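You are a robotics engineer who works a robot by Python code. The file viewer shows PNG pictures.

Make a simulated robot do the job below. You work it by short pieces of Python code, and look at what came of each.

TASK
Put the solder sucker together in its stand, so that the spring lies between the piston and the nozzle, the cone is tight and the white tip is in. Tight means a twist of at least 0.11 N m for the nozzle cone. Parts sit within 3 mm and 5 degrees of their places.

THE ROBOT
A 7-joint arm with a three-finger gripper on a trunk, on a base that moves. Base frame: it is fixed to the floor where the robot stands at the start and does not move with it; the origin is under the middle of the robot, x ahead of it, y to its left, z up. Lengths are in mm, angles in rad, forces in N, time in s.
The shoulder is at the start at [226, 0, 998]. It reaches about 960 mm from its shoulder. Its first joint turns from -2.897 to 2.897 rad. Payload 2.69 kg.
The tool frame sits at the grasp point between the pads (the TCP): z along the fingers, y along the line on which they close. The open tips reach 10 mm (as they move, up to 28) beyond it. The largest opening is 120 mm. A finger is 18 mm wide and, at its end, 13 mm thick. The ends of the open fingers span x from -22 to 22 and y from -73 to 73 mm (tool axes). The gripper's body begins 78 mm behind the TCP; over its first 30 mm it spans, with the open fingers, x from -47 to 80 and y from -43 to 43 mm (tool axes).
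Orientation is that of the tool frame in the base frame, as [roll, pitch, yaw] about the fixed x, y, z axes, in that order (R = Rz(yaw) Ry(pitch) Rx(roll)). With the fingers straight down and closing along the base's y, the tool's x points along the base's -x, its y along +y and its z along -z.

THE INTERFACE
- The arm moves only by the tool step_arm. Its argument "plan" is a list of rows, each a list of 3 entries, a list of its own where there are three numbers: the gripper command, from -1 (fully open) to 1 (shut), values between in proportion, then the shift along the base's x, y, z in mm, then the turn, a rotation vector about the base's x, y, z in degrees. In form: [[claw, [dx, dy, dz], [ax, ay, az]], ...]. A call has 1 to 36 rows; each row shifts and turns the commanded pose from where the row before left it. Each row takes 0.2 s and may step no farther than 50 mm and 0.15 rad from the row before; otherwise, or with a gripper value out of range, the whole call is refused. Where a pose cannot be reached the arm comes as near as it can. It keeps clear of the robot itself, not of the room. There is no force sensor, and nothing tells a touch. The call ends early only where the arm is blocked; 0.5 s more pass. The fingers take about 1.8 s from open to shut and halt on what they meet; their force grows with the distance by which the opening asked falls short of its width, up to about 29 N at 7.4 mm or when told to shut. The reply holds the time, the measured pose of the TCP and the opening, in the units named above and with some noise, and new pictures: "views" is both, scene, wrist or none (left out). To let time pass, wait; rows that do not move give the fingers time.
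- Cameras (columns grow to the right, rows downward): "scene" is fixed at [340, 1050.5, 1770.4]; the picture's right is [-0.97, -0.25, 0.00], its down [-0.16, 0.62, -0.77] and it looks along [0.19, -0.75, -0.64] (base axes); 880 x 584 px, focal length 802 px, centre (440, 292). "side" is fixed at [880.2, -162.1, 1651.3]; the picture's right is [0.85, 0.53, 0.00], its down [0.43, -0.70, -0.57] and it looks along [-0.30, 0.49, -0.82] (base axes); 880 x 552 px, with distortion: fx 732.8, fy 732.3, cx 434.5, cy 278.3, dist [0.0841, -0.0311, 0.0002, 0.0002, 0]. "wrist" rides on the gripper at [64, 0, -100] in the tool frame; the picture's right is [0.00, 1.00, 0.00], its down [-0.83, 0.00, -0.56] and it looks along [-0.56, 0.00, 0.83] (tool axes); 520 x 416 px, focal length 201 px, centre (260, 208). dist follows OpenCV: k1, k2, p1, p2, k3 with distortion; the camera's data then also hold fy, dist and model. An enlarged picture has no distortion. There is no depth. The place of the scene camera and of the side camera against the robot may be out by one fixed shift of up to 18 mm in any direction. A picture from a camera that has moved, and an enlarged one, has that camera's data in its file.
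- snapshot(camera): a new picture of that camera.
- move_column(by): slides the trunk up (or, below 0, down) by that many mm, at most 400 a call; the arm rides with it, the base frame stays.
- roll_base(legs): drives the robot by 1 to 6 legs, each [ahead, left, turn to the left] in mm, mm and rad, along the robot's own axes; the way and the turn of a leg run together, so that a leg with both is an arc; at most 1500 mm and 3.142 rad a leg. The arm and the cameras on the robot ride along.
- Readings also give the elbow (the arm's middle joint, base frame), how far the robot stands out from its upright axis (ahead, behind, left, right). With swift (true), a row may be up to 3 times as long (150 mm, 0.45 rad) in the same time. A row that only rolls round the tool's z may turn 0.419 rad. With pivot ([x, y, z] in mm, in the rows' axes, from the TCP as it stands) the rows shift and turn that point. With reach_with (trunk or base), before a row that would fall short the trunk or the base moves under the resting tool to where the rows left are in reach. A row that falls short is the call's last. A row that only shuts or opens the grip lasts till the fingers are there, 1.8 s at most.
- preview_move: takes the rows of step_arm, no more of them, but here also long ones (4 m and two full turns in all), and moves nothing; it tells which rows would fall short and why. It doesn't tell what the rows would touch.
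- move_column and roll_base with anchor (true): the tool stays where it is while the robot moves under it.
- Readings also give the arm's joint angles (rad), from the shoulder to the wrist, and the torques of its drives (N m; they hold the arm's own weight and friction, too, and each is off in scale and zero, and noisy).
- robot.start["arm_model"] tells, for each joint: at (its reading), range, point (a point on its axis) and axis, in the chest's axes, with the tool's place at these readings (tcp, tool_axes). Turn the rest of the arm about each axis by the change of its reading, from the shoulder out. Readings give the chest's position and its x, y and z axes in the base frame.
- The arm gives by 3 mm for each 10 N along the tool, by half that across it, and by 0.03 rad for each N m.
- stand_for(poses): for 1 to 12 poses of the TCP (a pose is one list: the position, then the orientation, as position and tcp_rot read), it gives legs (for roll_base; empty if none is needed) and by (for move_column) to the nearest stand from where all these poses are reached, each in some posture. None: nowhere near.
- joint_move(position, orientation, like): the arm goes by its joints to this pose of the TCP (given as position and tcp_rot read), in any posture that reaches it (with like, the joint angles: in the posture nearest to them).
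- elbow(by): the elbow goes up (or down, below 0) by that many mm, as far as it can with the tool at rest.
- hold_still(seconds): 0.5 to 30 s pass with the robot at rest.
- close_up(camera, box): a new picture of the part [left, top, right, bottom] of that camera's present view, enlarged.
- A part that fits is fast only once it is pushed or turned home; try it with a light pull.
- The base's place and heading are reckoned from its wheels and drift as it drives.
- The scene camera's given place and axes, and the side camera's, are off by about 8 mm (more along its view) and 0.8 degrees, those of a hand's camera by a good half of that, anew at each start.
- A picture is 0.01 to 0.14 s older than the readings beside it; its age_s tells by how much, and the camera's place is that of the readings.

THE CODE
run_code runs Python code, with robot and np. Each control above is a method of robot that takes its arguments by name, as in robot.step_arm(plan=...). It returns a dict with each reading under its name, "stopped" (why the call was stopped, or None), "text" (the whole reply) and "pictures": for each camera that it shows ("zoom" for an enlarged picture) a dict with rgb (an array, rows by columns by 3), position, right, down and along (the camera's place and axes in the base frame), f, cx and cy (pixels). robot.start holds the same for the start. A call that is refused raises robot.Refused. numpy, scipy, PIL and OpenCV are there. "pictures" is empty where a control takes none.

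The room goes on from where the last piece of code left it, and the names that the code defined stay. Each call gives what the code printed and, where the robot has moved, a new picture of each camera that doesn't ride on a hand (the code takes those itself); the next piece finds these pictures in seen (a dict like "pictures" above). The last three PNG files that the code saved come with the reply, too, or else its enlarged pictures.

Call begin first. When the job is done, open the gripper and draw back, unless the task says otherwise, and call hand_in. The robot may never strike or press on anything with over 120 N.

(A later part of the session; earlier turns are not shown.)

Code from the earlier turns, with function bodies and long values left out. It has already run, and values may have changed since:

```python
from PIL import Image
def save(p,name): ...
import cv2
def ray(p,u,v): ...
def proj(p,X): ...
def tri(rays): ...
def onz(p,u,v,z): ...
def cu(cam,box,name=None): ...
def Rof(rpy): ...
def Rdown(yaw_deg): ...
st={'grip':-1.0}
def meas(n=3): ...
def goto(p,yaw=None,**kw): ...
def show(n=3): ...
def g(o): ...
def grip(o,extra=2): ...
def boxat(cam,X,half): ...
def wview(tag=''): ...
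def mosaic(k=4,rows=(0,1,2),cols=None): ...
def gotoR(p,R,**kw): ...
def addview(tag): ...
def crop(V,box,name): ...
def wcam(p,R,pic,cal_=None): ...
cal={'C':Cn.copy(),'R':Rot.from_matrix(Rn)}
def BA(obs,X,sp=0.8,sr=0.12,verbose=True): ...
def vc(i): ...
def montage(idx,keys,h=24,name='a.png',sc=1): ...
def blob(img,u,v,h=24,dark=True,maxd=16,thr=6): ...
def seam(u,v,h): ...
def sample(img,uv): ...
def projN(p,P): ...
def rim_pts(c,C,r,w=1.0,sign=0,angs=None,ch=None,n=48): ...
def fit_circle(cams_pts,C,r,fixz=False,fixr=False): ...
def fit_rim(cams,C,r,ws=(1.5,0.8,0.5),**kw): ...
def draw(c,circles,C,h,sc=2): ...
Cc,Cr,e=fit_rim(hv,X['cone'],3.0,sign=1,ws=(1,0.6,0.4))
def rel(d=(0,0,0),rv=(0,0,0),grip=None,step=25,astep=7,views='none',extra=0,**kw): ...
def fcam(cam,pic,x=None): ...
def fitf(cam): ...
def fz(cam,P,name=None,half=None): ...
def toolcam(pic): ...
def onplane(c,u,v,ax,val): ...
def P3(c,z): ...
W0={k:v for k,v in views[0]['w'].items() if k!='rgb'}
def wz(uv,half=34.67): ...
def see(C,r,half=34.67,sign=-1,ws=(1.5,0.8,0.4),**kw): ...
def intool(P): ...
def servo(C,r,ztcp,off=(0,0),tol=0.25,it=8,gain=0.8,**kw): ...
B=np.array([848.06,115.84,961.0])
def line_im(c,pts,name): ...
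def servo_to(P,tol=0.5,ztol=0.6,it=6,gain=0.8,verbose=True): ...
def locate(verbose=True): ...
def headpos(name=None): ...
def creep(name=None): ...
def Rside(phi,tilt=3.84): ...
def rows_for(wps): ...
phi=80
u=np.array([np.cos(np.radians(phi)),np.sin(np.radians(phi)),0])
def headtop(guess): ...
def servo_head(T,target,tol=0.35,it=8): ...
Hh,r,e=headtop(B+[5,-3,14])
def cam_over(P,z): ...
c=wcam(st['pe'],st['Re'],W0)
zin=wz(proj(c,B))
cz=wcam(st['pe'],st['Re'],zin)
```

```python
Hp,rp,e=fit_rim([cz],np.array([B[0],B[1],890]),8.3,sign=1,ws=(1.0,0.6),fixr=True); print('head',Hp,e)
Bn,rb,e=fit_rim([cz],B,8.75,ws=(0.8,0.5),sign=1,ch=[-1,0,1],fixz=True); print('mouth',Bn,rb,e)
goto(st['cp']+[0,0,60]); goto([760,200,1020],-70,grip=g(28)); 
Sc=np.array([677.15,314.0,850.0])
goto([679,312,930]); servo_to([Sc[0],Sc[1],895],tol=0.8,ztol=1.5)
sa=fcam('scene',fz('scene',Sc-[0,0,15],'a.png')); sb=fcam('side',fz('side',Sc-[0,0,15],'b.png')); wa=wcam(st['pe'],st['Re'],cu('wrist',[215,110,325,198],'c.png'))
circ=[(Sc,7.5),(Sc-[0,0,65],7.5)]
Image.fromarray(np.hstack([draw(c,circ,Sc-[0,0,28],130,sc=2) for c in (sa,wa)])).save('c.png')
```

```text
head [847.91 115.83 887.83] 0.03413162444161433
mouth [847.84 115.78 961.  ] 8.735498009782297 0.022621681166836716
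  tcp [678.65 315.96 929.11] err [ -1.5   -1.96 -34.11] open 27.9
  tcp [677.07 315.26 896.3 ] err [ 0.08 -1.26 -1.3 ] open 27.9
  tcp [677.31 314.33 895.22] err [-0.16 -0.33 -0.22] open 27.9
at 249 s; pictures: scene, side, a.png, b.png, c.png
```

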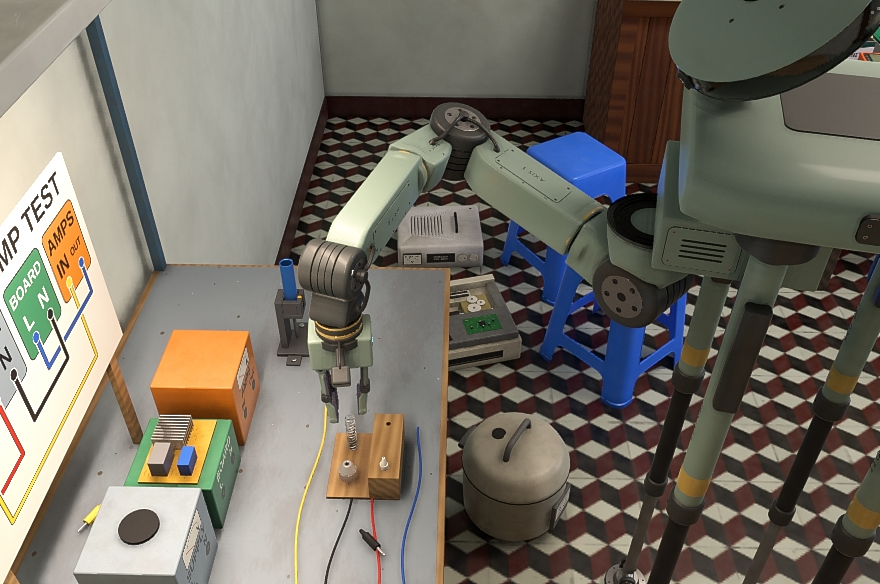

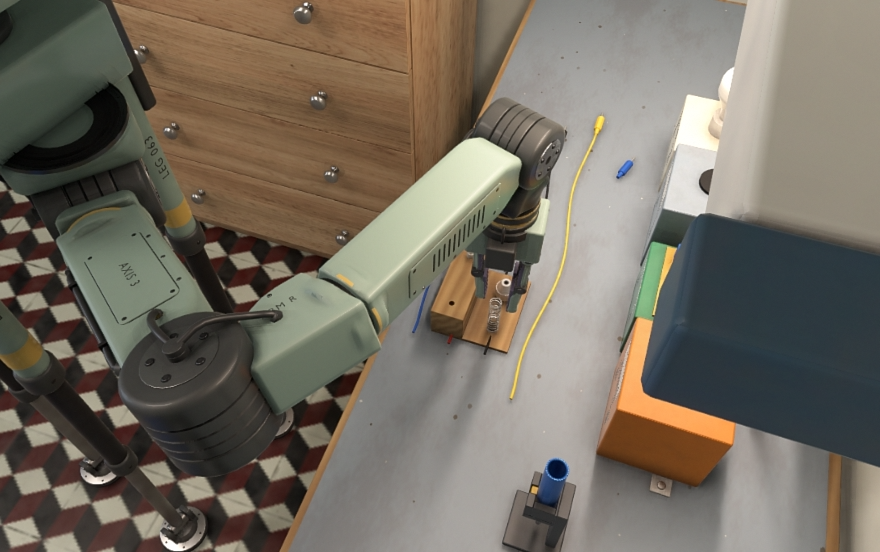

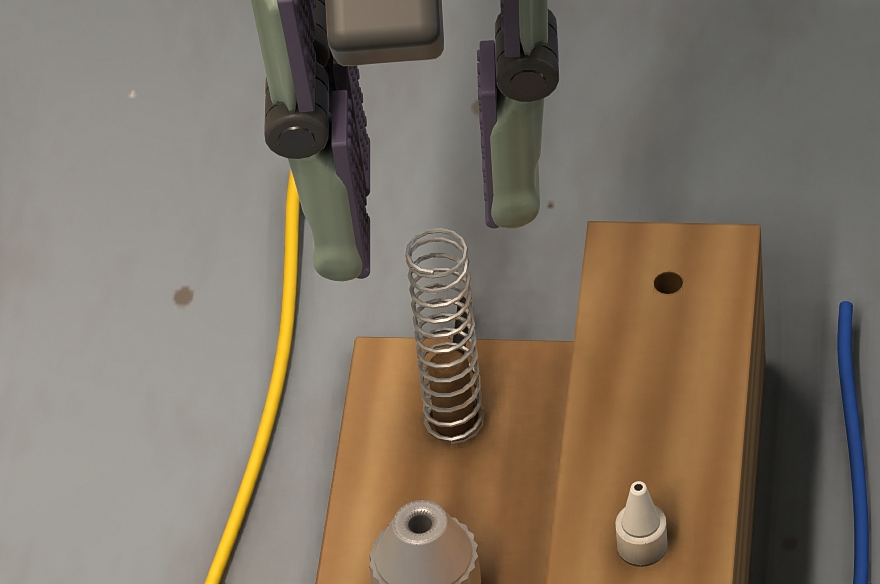

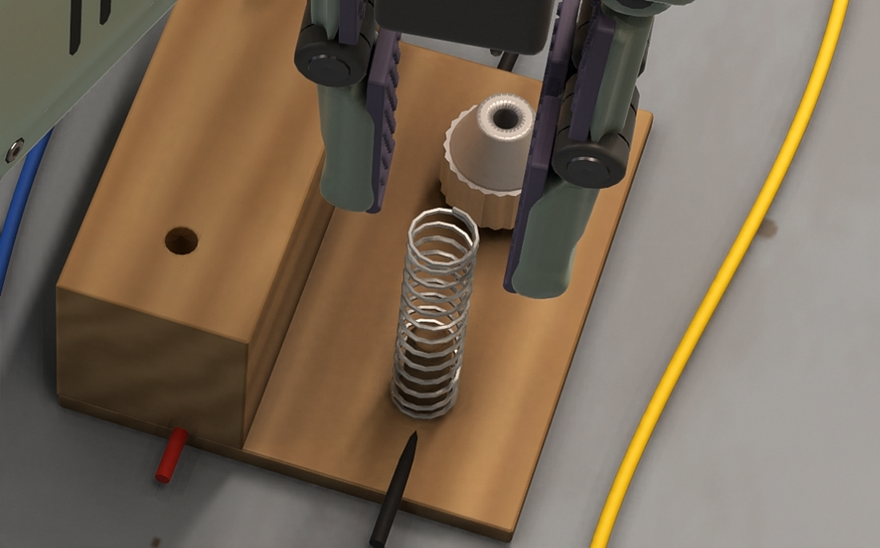

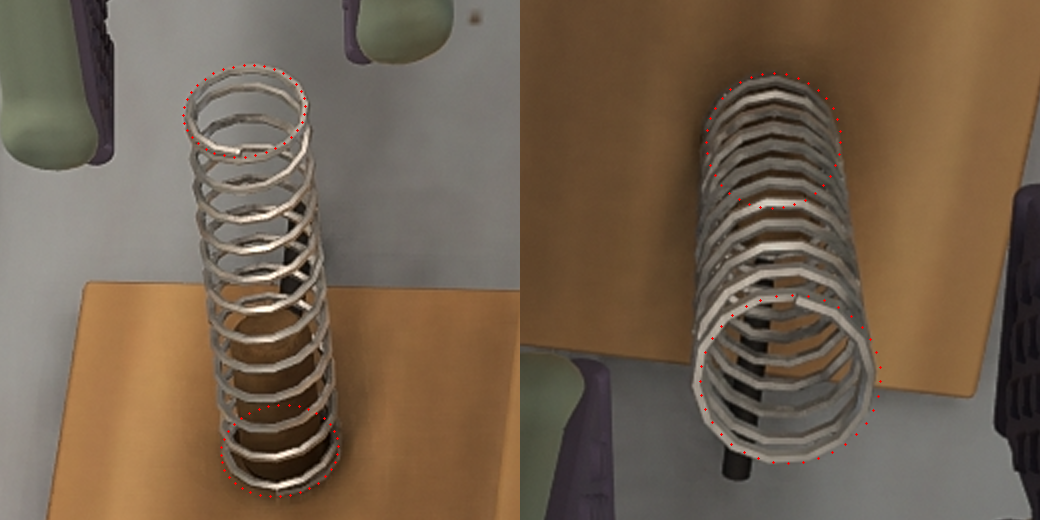

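```python
servo_to([676.45,313.8,860],tol=0.45,ztol=1.2,it=10)
cu('wrist',[215,150,325,238],'a.png')
grip(8,extra=5); locate(); print(st['T'])
fz('scene',Sc-[0,0,15],'b.png'); cu('wrist',[215,150,325,238],'c.png')
```

```text
tcp [677.34 314.34 895.26] err [ -0.89  -0.54 -35.26] open 27.9
  tcp [676.95 312.85 859.15] err [-0.5   0.95  0.85] open 27.9
  tcp [676.73 313.82 860.19] err [-0.28 -0.02 -0.19] open 27.9
loc [676.7  313.84 860.15] sd [0.24 0.17 0.19] yaw,tx,ty [-70.     0.02   0.04] | cmd [676.75 309.75 860.32] meas [676.7 313.4 860.5] n 2 maxres 0.03 open 14.1
[-0.51 15.51  9.15 -2.77  0.1   0.12  0.08]
at 256 s; pictures: scene, side, a.png, b.png, c.png
```

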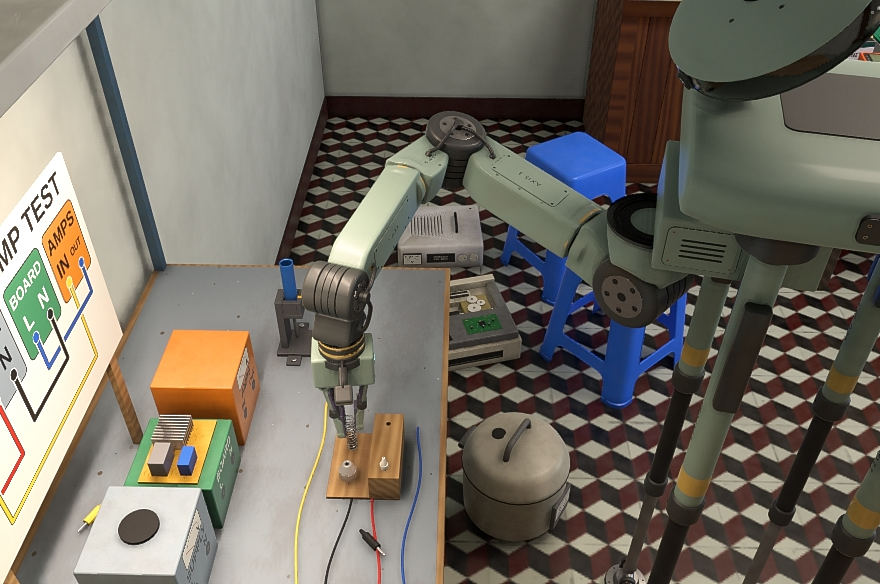

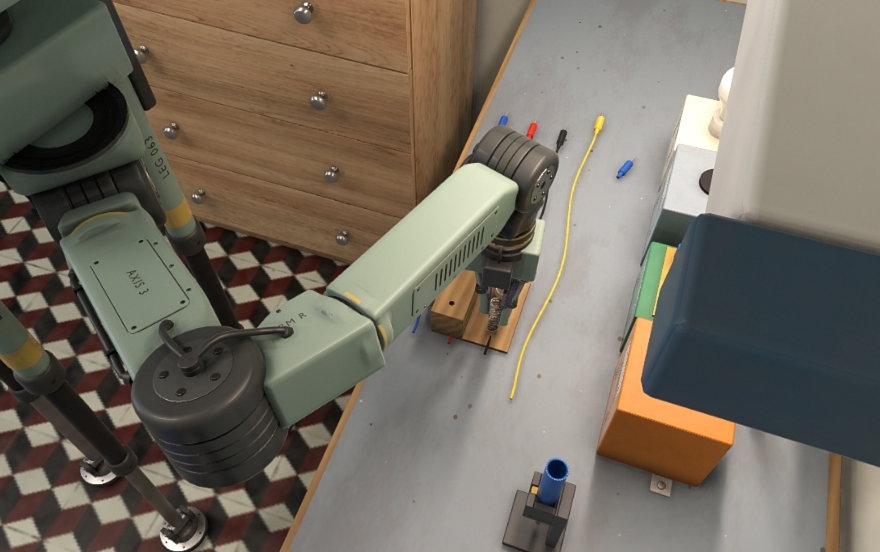

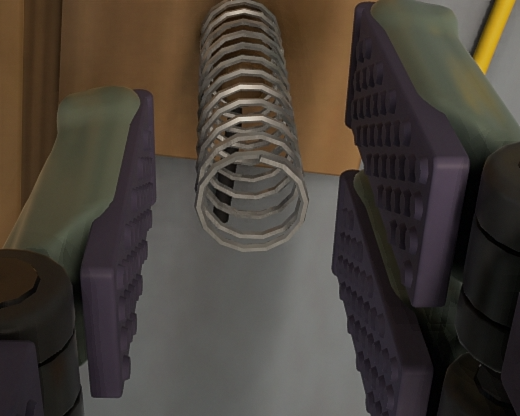

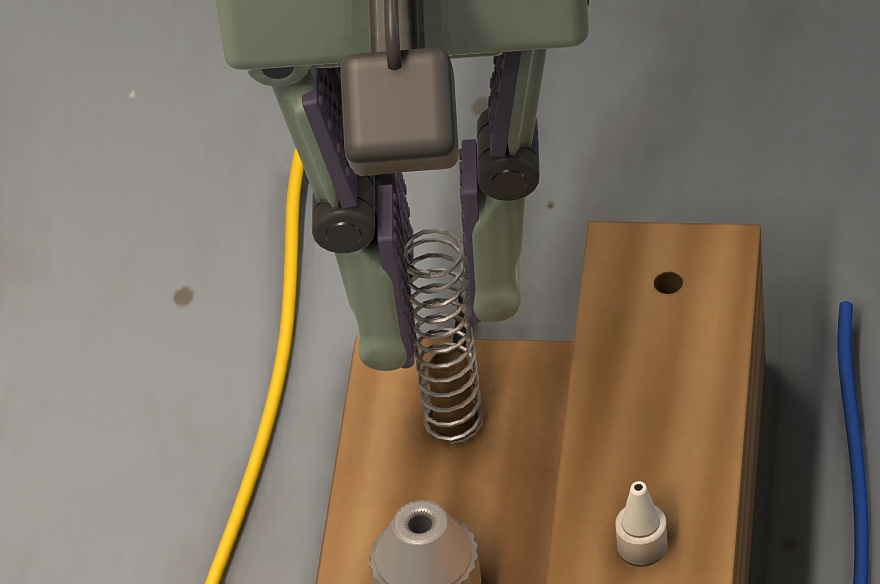

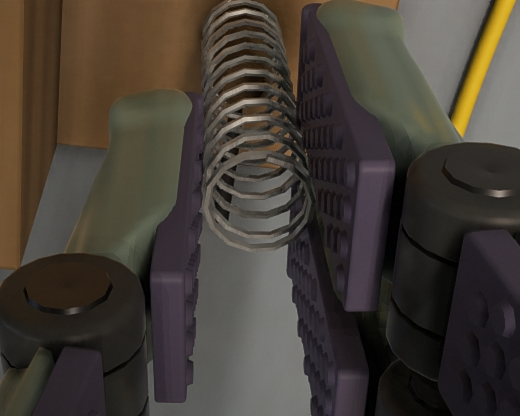

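```python
def setref(box,tb):
    st['rbox']=box; st['tb']=tb; st['ref']=cu('wrist',box)['rgb']
def creep(name=None):
    z=cu('wrist',st['rbox'],name); l,t,r_,b=st['tb']
    f=lambda im: cv2.GaussianBlur(cv2.cvtColor(im,cv2.COLOR_RGB2GRAY).astype(np.float32),(0,0),1)-cv2.GaussianBlur(cv2.cvtColor(im,cv2.COLOR_RGB2GRAY).astype(np.float32),(0,0),5)
    m=cv2.matchTemplate(f(z['rgb'])[max(t-25,0):b+25,l-25:r_+25],f(st['ref'])[t:b,l:r_],cv2.TM_CCOEFF_NORMED); _,mx,_,loc=cv2.minMaxLoc(m)
    print('  shift px',loc[0]-25,loc[1]-(t-max(t-25,0)),'score %.2f'%mx,'open',st['last']['opening']); return st['last']['opening']
setref([215,150,325,238],(215,60,300,255))
rel([0,0,8],step=2); creep()
robot.hold_still(seconds=8); creep()
rel([0,0,8],step=8); creep(); rel([0,0,-8],step=8); creep()
rel([0,0,30],step=3); creep('a.png'); locate()
sa=fcam('scene',fz('scene',Sc+[0,0,5],'b.png')); sb=fcam('side',fz('side',Sc+[0,0,5],'c.png'))
```

```text
shift px 0 0 score 0.93 open 14.1
  shift px 0 0 score 0.94 open 14.1
  shift px 0 0 score 0.85 open 14.1
  shift px 0 0 score 0.93 open 14.1
  shift px 0 0 score 0.68 open 14.1
loc [676.84 314.78 899.58] sd [0.66 0.4  1.36] yaw,tx,ty [-70.    -0.1    0.12] | cmd [676.75 309.75 898.32] meas [676.7 314.  899.8] n 1 maxres 0.00 open 14.1
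at 269 s; pictures: scene, side, a.png, b.png, c.png
```

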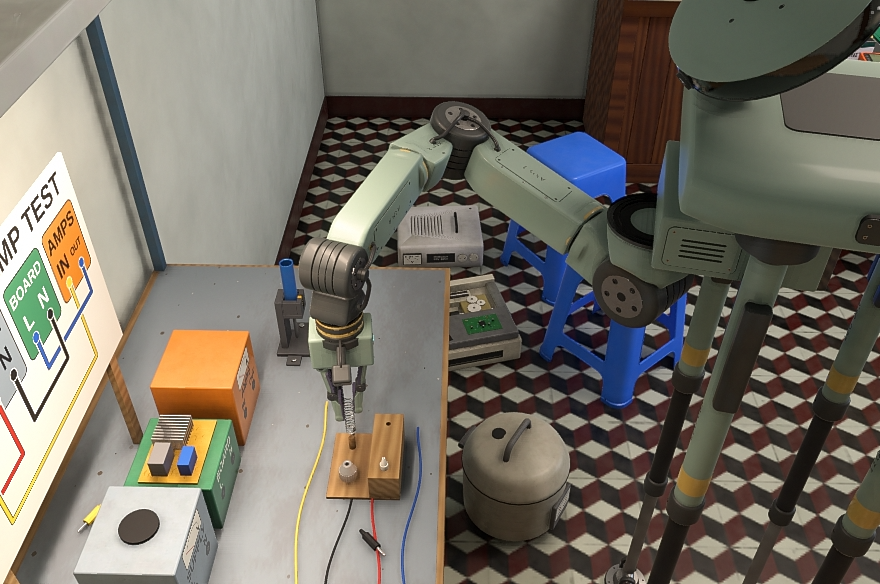

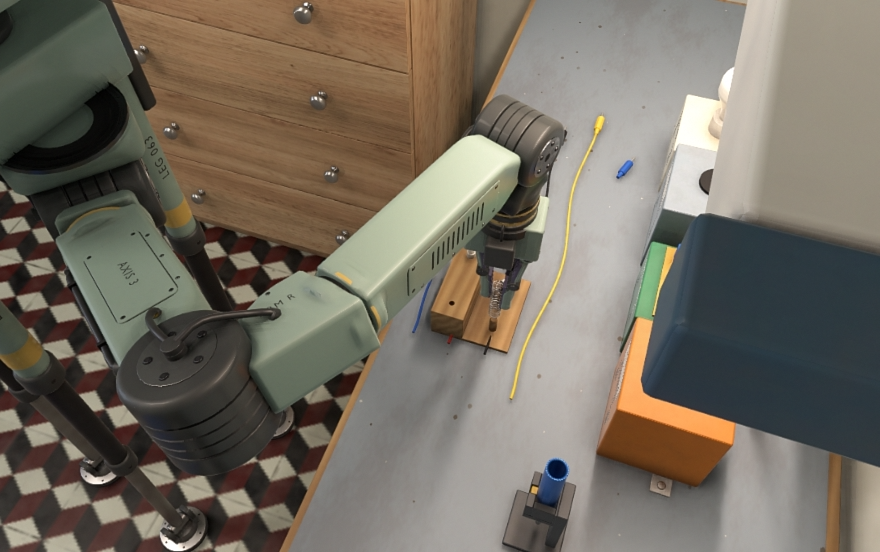

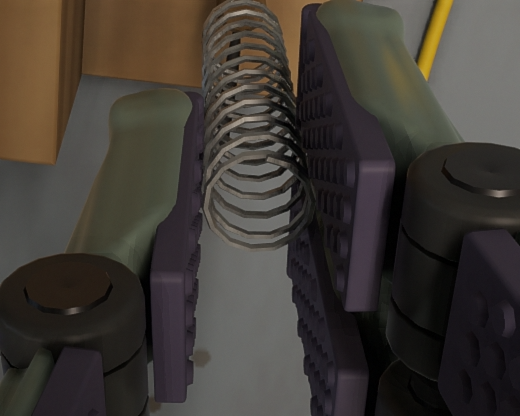

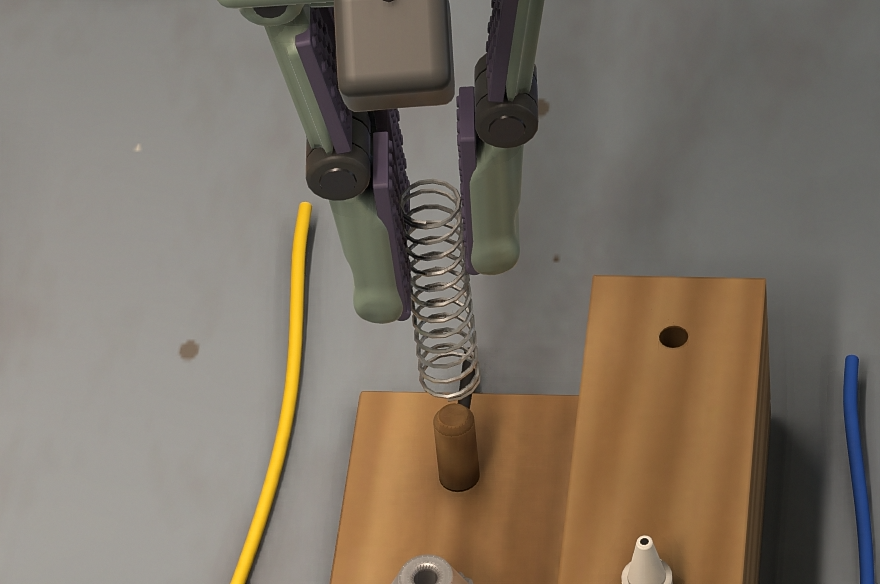

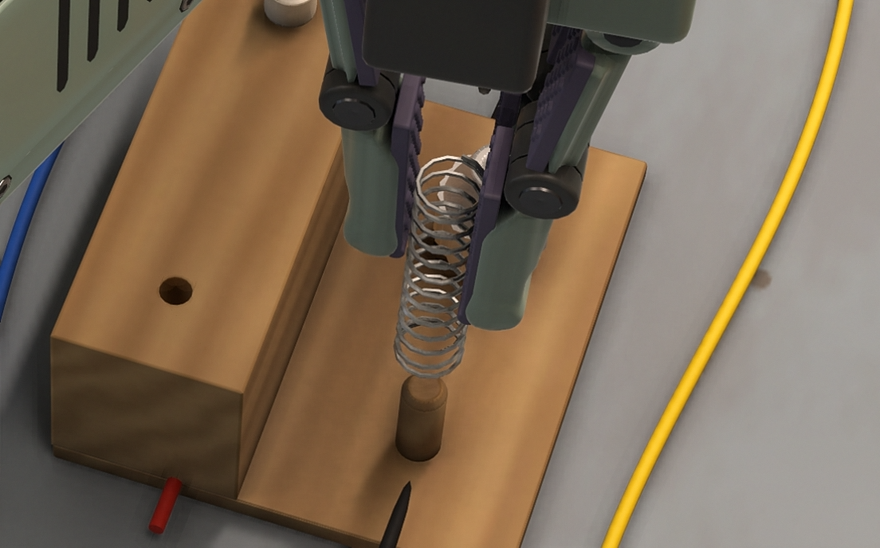

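```python
setref([215,150,325,238],(215,60,300,255))
for P,yw in (([720,250,900],-68),([765,170,910],-62),([775,160,980],-62),([785,150,1050],-62),([849,112.5,1049],-62)):
    goto(P,yw,step=6)
    if creep()<12: break
locate()
sa=fcam('scene',fz('scene',B+[0,0,25],'a.png')); wa=wcam(st['pe'],st['Re'],cu('wrist',[220,115,320,215],'b.png')); sb=fcam('side',fz('side',B+[0,0,25],'c.png'))
```

```text
shift px 0 0 score 0.89 open 14.1
  shift px 0 0 score 0.81 open 14.1
  shift px 0 0 score 0.65 open 14.1
  shift px 0 0 score 0.66 open 14.1
  shift px 0 0 score 0.66 open 14.1
loc [ 847.13  117.1  1046.38] sd [0.22 0.42 0.12] yaw,tx,ty [-61.91   0.04   0.24] | cmd [ 849.   112.5 1049. ] meas [ 845.9  118.1 1045.9] n 8 maxres 0.21 open 14.1
at 285 s; pictures: scene, side, a.png, b.png, c.png
```

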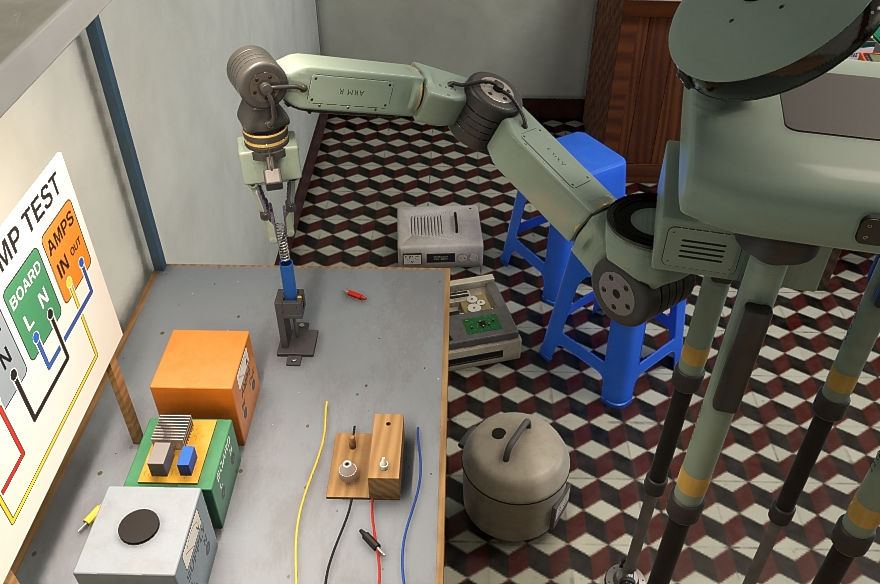

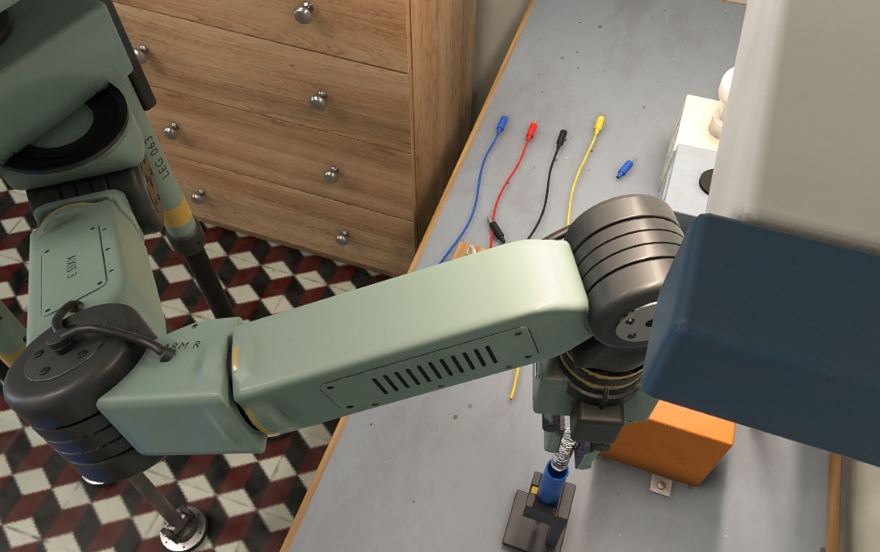

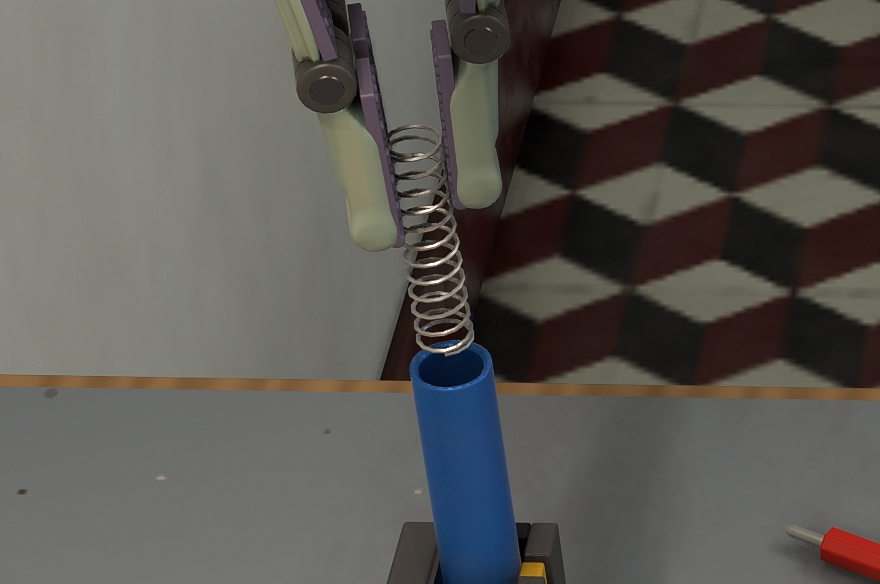

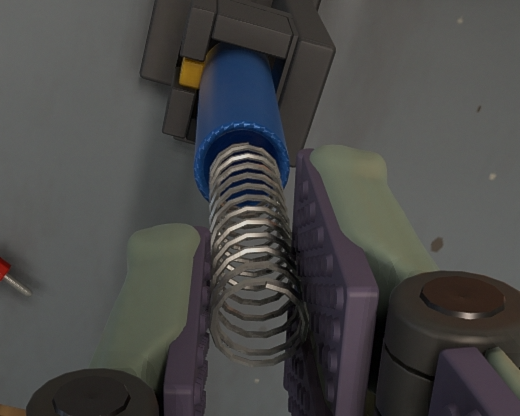

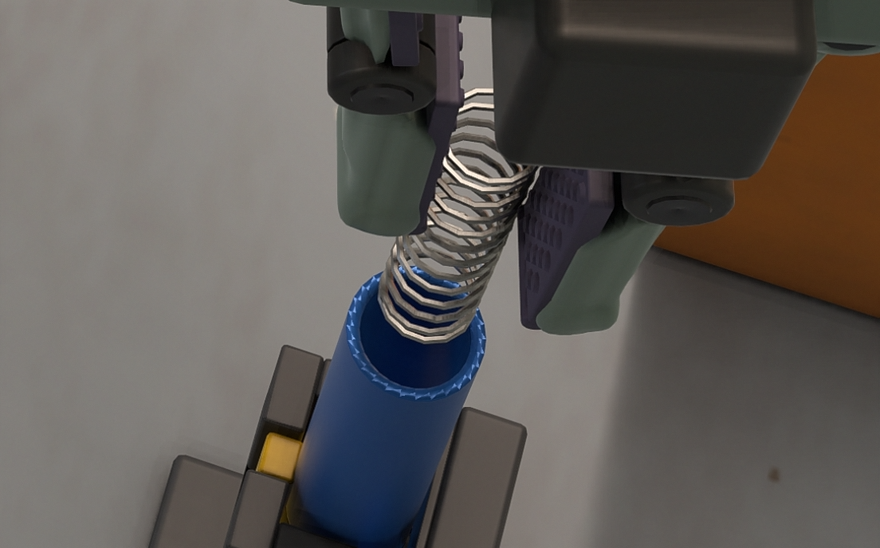

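```python
Sb,e=tri([ray(sa,445,337),ray(sb,427,300)]); print(Sb,e,intool(Sb))
St_,e=tri([ray(sa,415,143),ray(wa,259,322)]); print(St_,e,intool(St_))
Bs,rb,e=fit_rim([sa,sb],B,11,ws=(0.8,0.5),sign=-1,ch=[-1,0,1],fixz=True); print('mouth',Bs,rb,e)
sb_t=np.array([0.0,0.1,76.0])
Pb=st['pe']+st['Re'].apply(sb_t); print(Pb)
circ=[(Pb,7.5),(B,11),(B,8.75)]
Image.fromarray(np.hstack([draw(c,circ,Pb,70,sc=3) for c in (sa,sb,wa)])).save('a.png')
```

```text
[847.52 117.06 972.02] [0.28, 0.28] [-0.41  0.58 74.36]
[ 847.54  118.01 1036.01] [0.0, 0.0] [ 0.59  0.83 10.37]
mouth [847.78 115.64 961.  ] 11.08323504937904 0.11090017008952913
[846.9  117.2  970.38]
at 285 s; pictures: a.png
```

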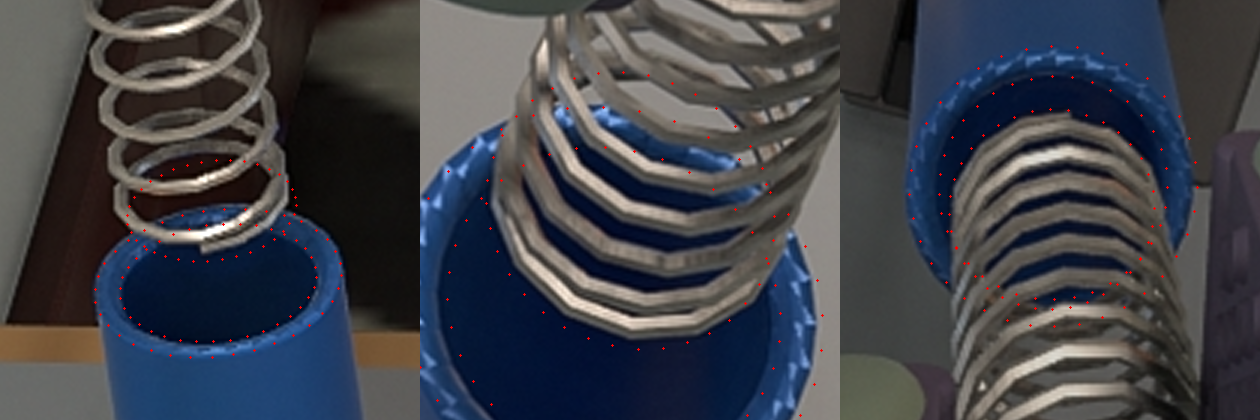

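```python
B=np.array([847.8,115.7,961.0])
servo_to([847.45,115.55,1040],tol=0.5,ztol=1.0,it=8); print(st['T'])
rel([0,0,-4],step=2); locate(); print(st['T']); creep()
fz('scene',B+[0,0,25],'a.png')
rel([0,0,-5],step=2); locate(); print(st['T']); creep()
fz('scene',B+[0,0,25],'b.png'); fz('side',B+[0,0,25],'c.png')
```

```text
tcp [ 847.09  117.22 1046.43] err [ 0.36 -1.67 -6.43] open 14.1
  tcp [ 847.57  115.84 1040.43] err [-0.12 -0.29 -0.43] open 14.1
[-0.55 19.77  8.78 -3.32  0.14  0.17  0.11]
loc [ 847.78  114.93 1036.81] sd [0.21 0.4  0.12] yaw,tx,ty [-61.9    0.05   0.24] | cmd [ 849.29  111.17 1038.57] meas [ 846.9  116.5 1036.2] n 8 maxres 0.35 open 14.1
[-0.33 20.15  8.59 -3.36  0.13  0.16  0.08]
  shift px 0 0 score 0.66 open 14.1
loc [ 847.67  115.66 1031.15] sd [0.2  0.39 0.12] yaw,tx,ty [-61.9    0.04   0.25] | cmd [ 849.29  111.17 1033.57] meas [ 847.   117.  1031.1] n 8 maxres 0.21 open 14.1
[-0.41 19.68  8.53 -3.12  0.12  0.15  0.09]
  shift px 0 0 score 0.62 open 14.1
at 289 s; pictures: scene, side, a.png, b.png, c.png
```

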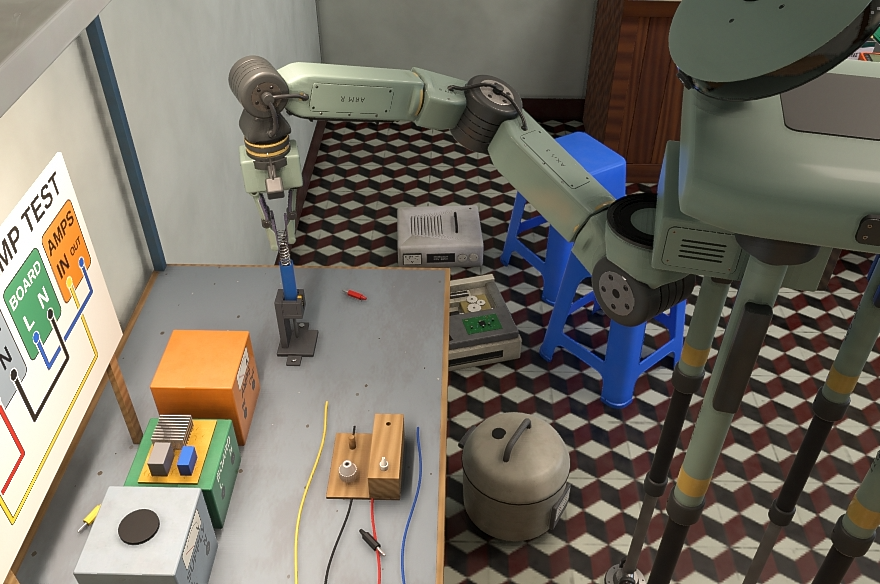

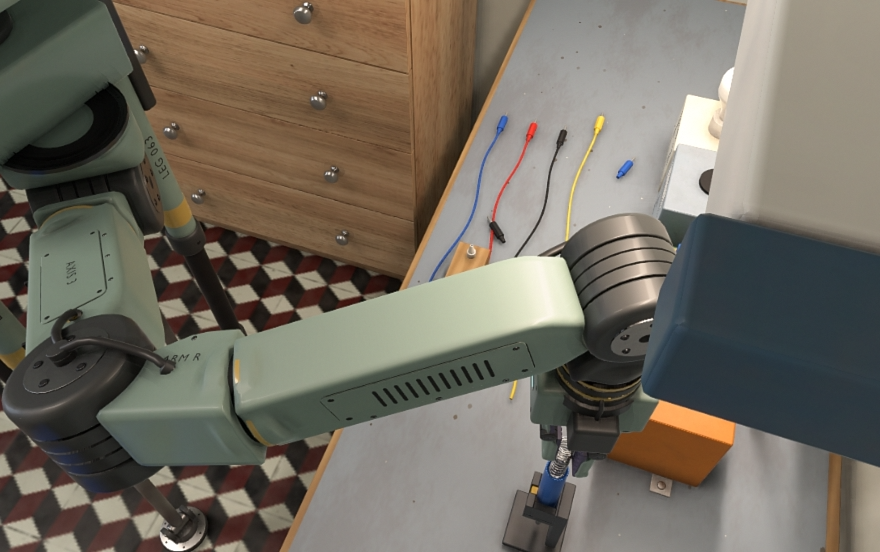

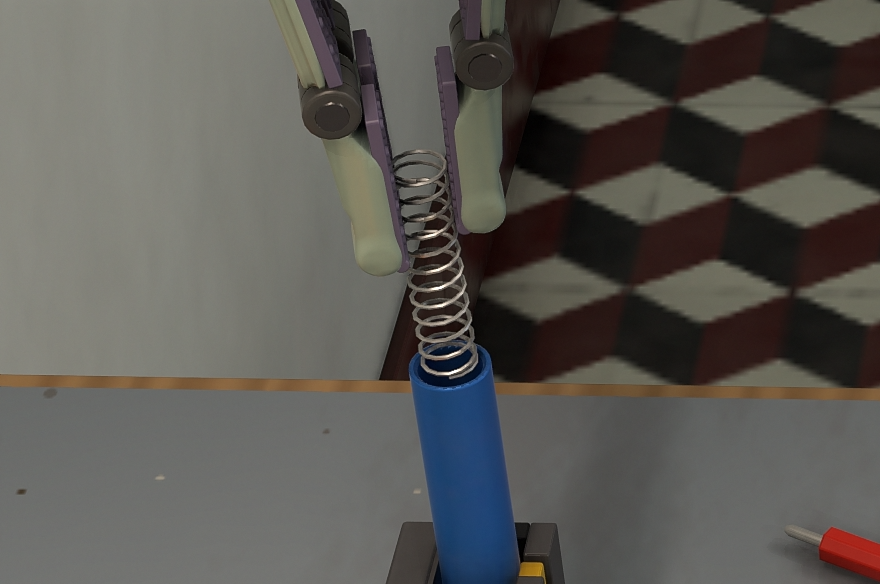

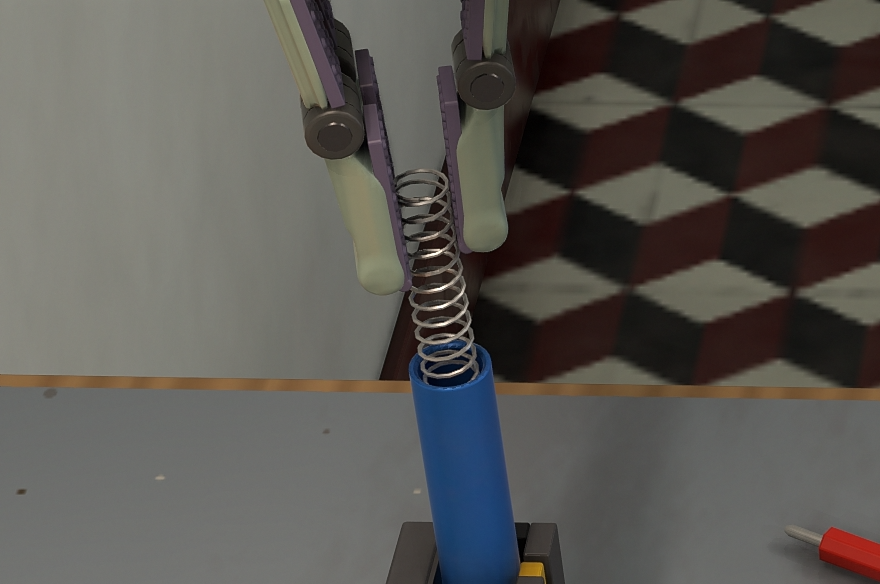

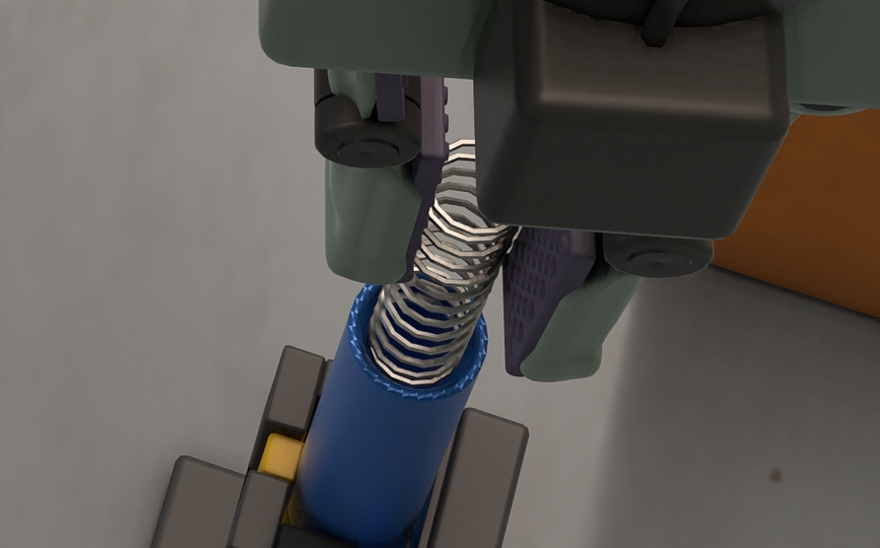

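```python
for zt_ in (1018,1005,992.5):
    d=np.array([847.4,115.55,zt_])-st['pe']; rel([d[0]*0.6,d[1]*0.6,d[2]],step=2.5); locate(); print(st['T']); creep()
fz('scene',B+[0,0,5],'a.png')
grip(24,extra=4); print(st['last']['opening'])
fz('scene',B+[0,0,5],'b.png'); cu('wrist',[215,140,325,228],'c.png')
```

```text
loc [ 848.01  115.92 1018.67] sd [0.18 0.38 0.11] yaw,tx,ty [-61.9    0.01   0.25] | cmd [ 849.13  111.1  1020.42] meas [ 847.6  117.8 1018.5] n 8 maxres 0.11 open 14.1
[-0.52 19.57  8.88 -2.76  0.11  0.14  0.12]
  shift px 0 0 score 0.52 open 14.1
loc [ 847.82  114.9  1004.  ] sd [0.17 0.34 0.11] yaw,tx,ty [-61.9    0.03   0.24] | cmd [ 848.76  110.88 1006.75] meas [ 847.5  116.4 1004.3] n 8 maxres 0.21 open 14.1
[-0.42 19.93  9.   -2.88  0.15  0.17  0.09]
  shift px 0 0 score 0.44 open 14.1
loc [847.31 114.76 993.2 ] sd [0.19 0.34 0.18] yaw,tx,ty [-61.91   0.02   0.27] | cmd [848.51 111.26 995.26] meas [845.8 116.6 994.5] n 7 maxres 0.10 open 14.1
[-0.31 19.82  9.27 -2.83  0.11  0.18  0.07]
  shift px 2 -1 score 0.30 open 14.1
24.5
at 297 s; pictures: scene, side, a.png, b.png, c.png
```

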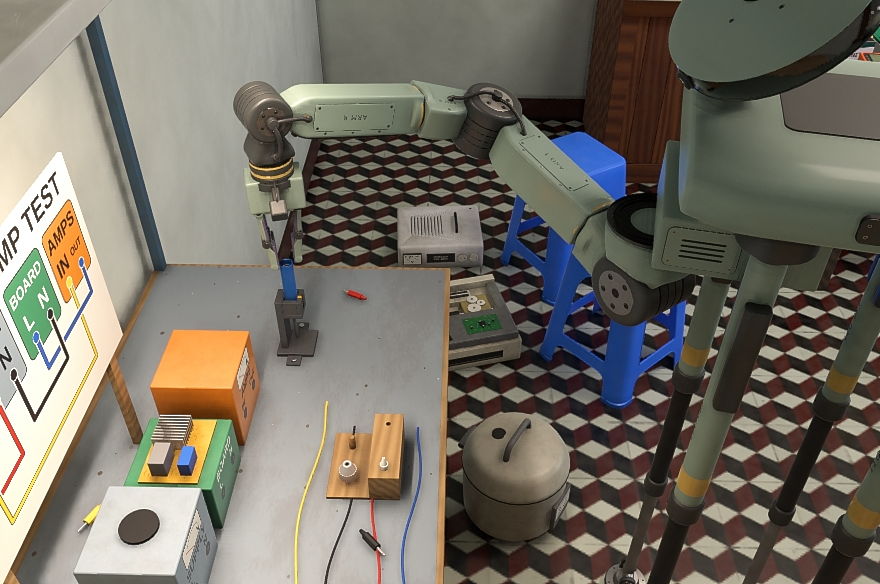

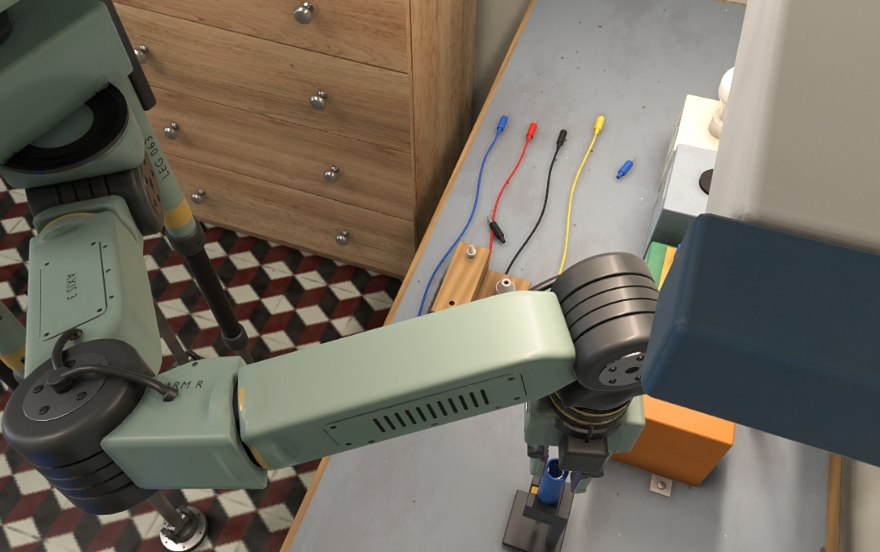

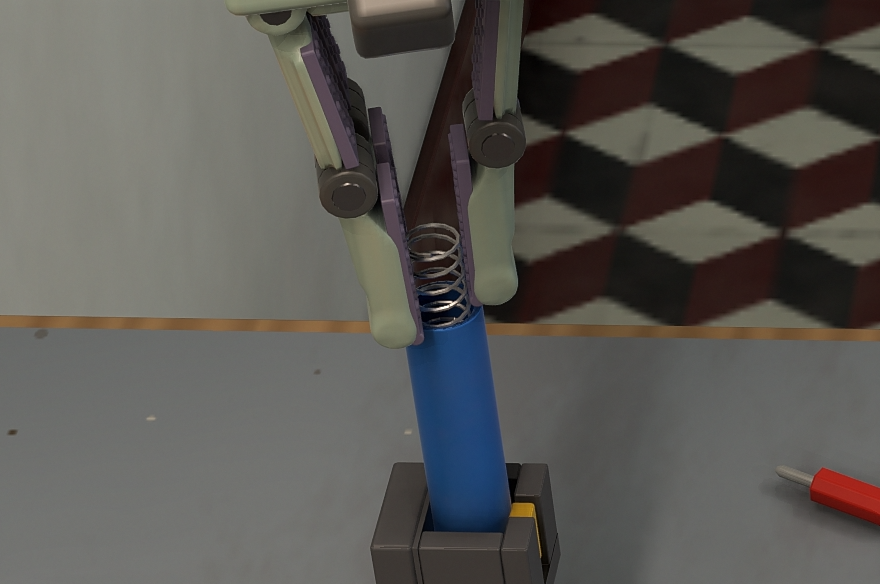

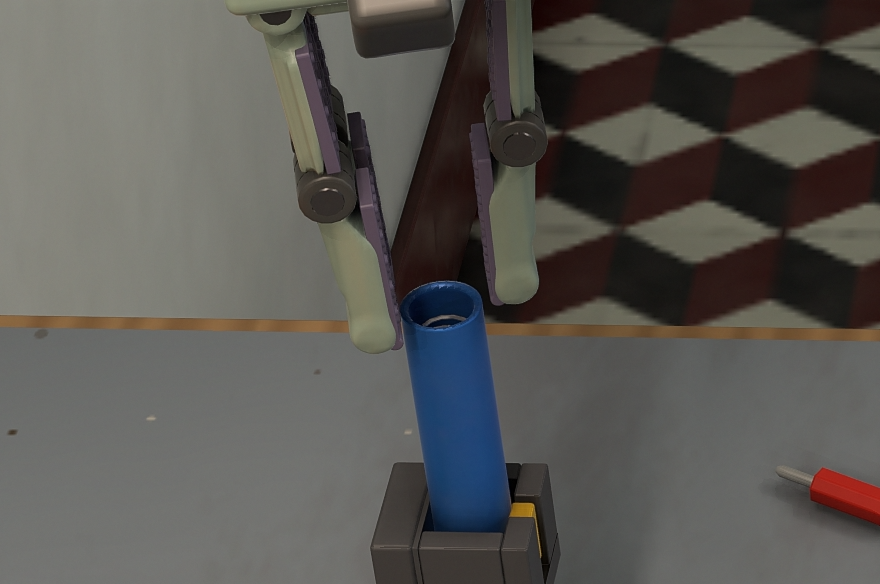

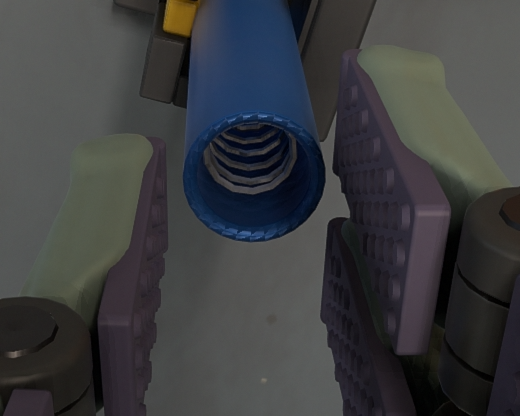

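```python
rel([0,0,30],step=10); goto([760,230,1000],-20,grip=g(42)); goto([665,366,930],13.2)
servo_to([Cc[0],Cc[1],875],tol=1.0,ztol=2)
sa=fcam('scene',fz('scene',Cc-[0,0,15])); sb=fcam('side',fz('side',Cc-[0,0,15])); wa=wcam(st['pe'],st['Re'],wz(proj(wcam(st['pe'],st['Re'],W0),Cc-[0,0,15])))
circ=[(P3(Cc,804.5),14),(P3(Cc,790.5),14)]
Image.fromarray(np.hstack([draw(c,circ,Cc-[0,0,16],h,sc=s) for c,h,s in ((sa,80,3),(sb,80,3),(wa,120,2))])).save('a.png')
print(see(Cc,2.9,sign=1,ws=(1,0.6,0.4))[:3])
```

```text
tcp [661.21 373.31 926.49] err [  2.79  -3.59 -51.49] open 42.4
  tcp [664.5  367.61 875.33] err [-0.5   2.11 -0.33] open 42.4
  tcp [664.17 368.99 875.41] err [-0.18  0.73 -0.41] open 42.4
(array([663.86, 369.71, 815.84]), np.float64(2.8833343401909737), np.float64(0.01951052475345816))
at 306 s; pictures: scene, side, a.png
```

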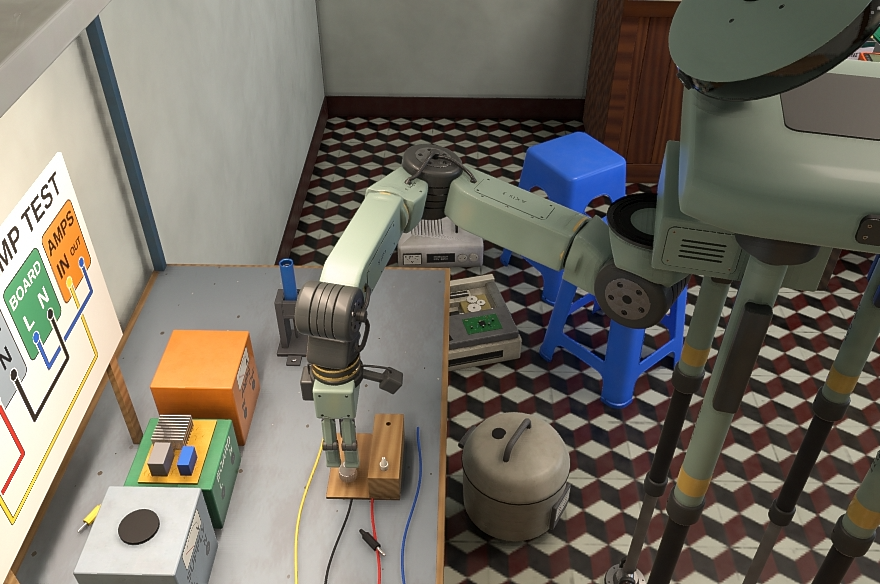

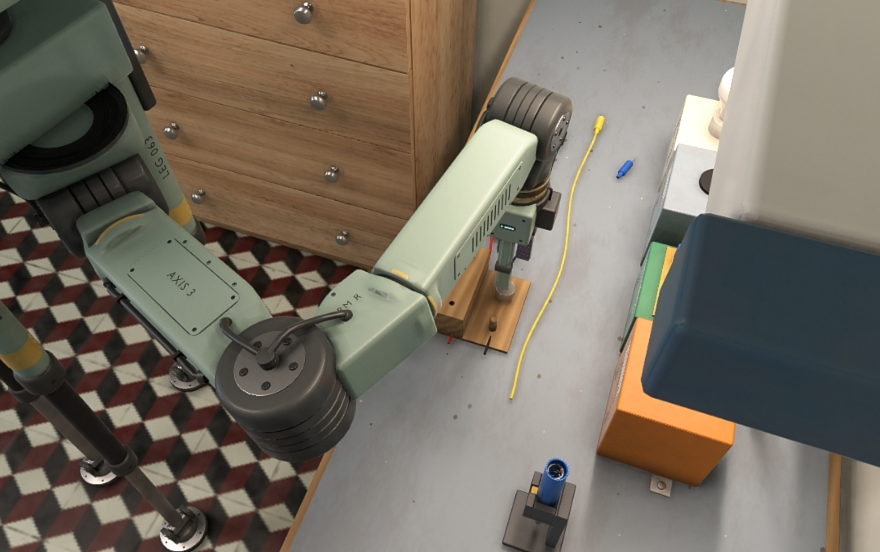

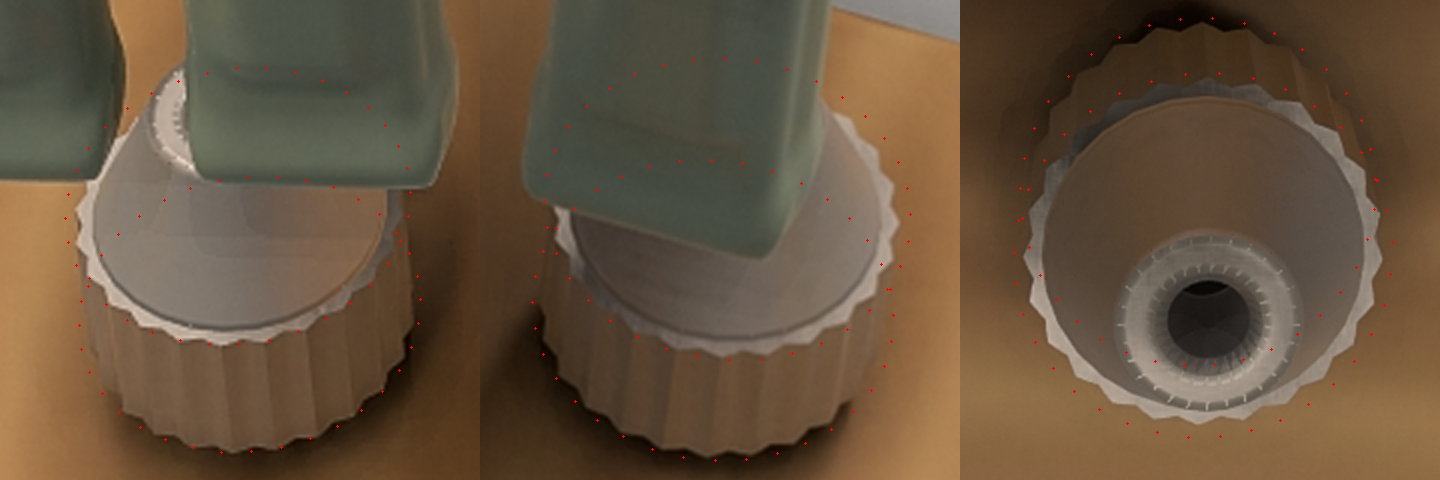

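```python
yv=st['Re'].apply([0,1,0]); Ct=np.array([663.9,369.7,0])-0.3*yv
servo_to([Ct[0],Ct[1],840],tol=0.8,ztol=2)
servo_to([Ct[0],Ct[1],818.5],tol=0.45,ztol=0.8,it=10); print(st['n'])
Cf,rf,e,c=see(Cc,2.9,sign=1,ws=(1.5,0.8,0.4)); print(Cf,rf,e,intool(Cf))
cu('wrist',[205,140,335,244],'a.png'); fz('scene',Cc,'b.png')
```

```text
tcp [664.15 368.95 875.37] err [ -0.18   0.46 -35.37] open 42.4
  tcp [665.46 369.81 839.56] err [-1.49 -0.4   0.44] open 42.4
  tcp [664.25 370.57 839.66] err [-0.28 -1.16  0.34] open 42.4
  tcp [663.54 369.36 839.63] err [0.43 0.05 0.37] open 42.4
  tcp [663.53 369.32 839.63] err [  0.44   0.09 -21.13] open 42.4
  tcp [663.83 368.55 818.44] err [0.14 0.86 0.06] open 42.4
  tcp [664.31 369.77 817.64] err [-0.34 -0.37  0.86] open 42.4
  tcp [664.56 369.72 818.44] err [-0.6  -0.31  0.06] open 42.4
  tcp [663.61 369.5  818.42] err [ 0.35 -0.09  0.08] open 42.4
3
[664.58 369.97 815.84] 3.824340458819818 0.02691953323003138 [-1.05  0.23  2.58]
at 316 s; pictures: scene, side, a.png, b.png
```

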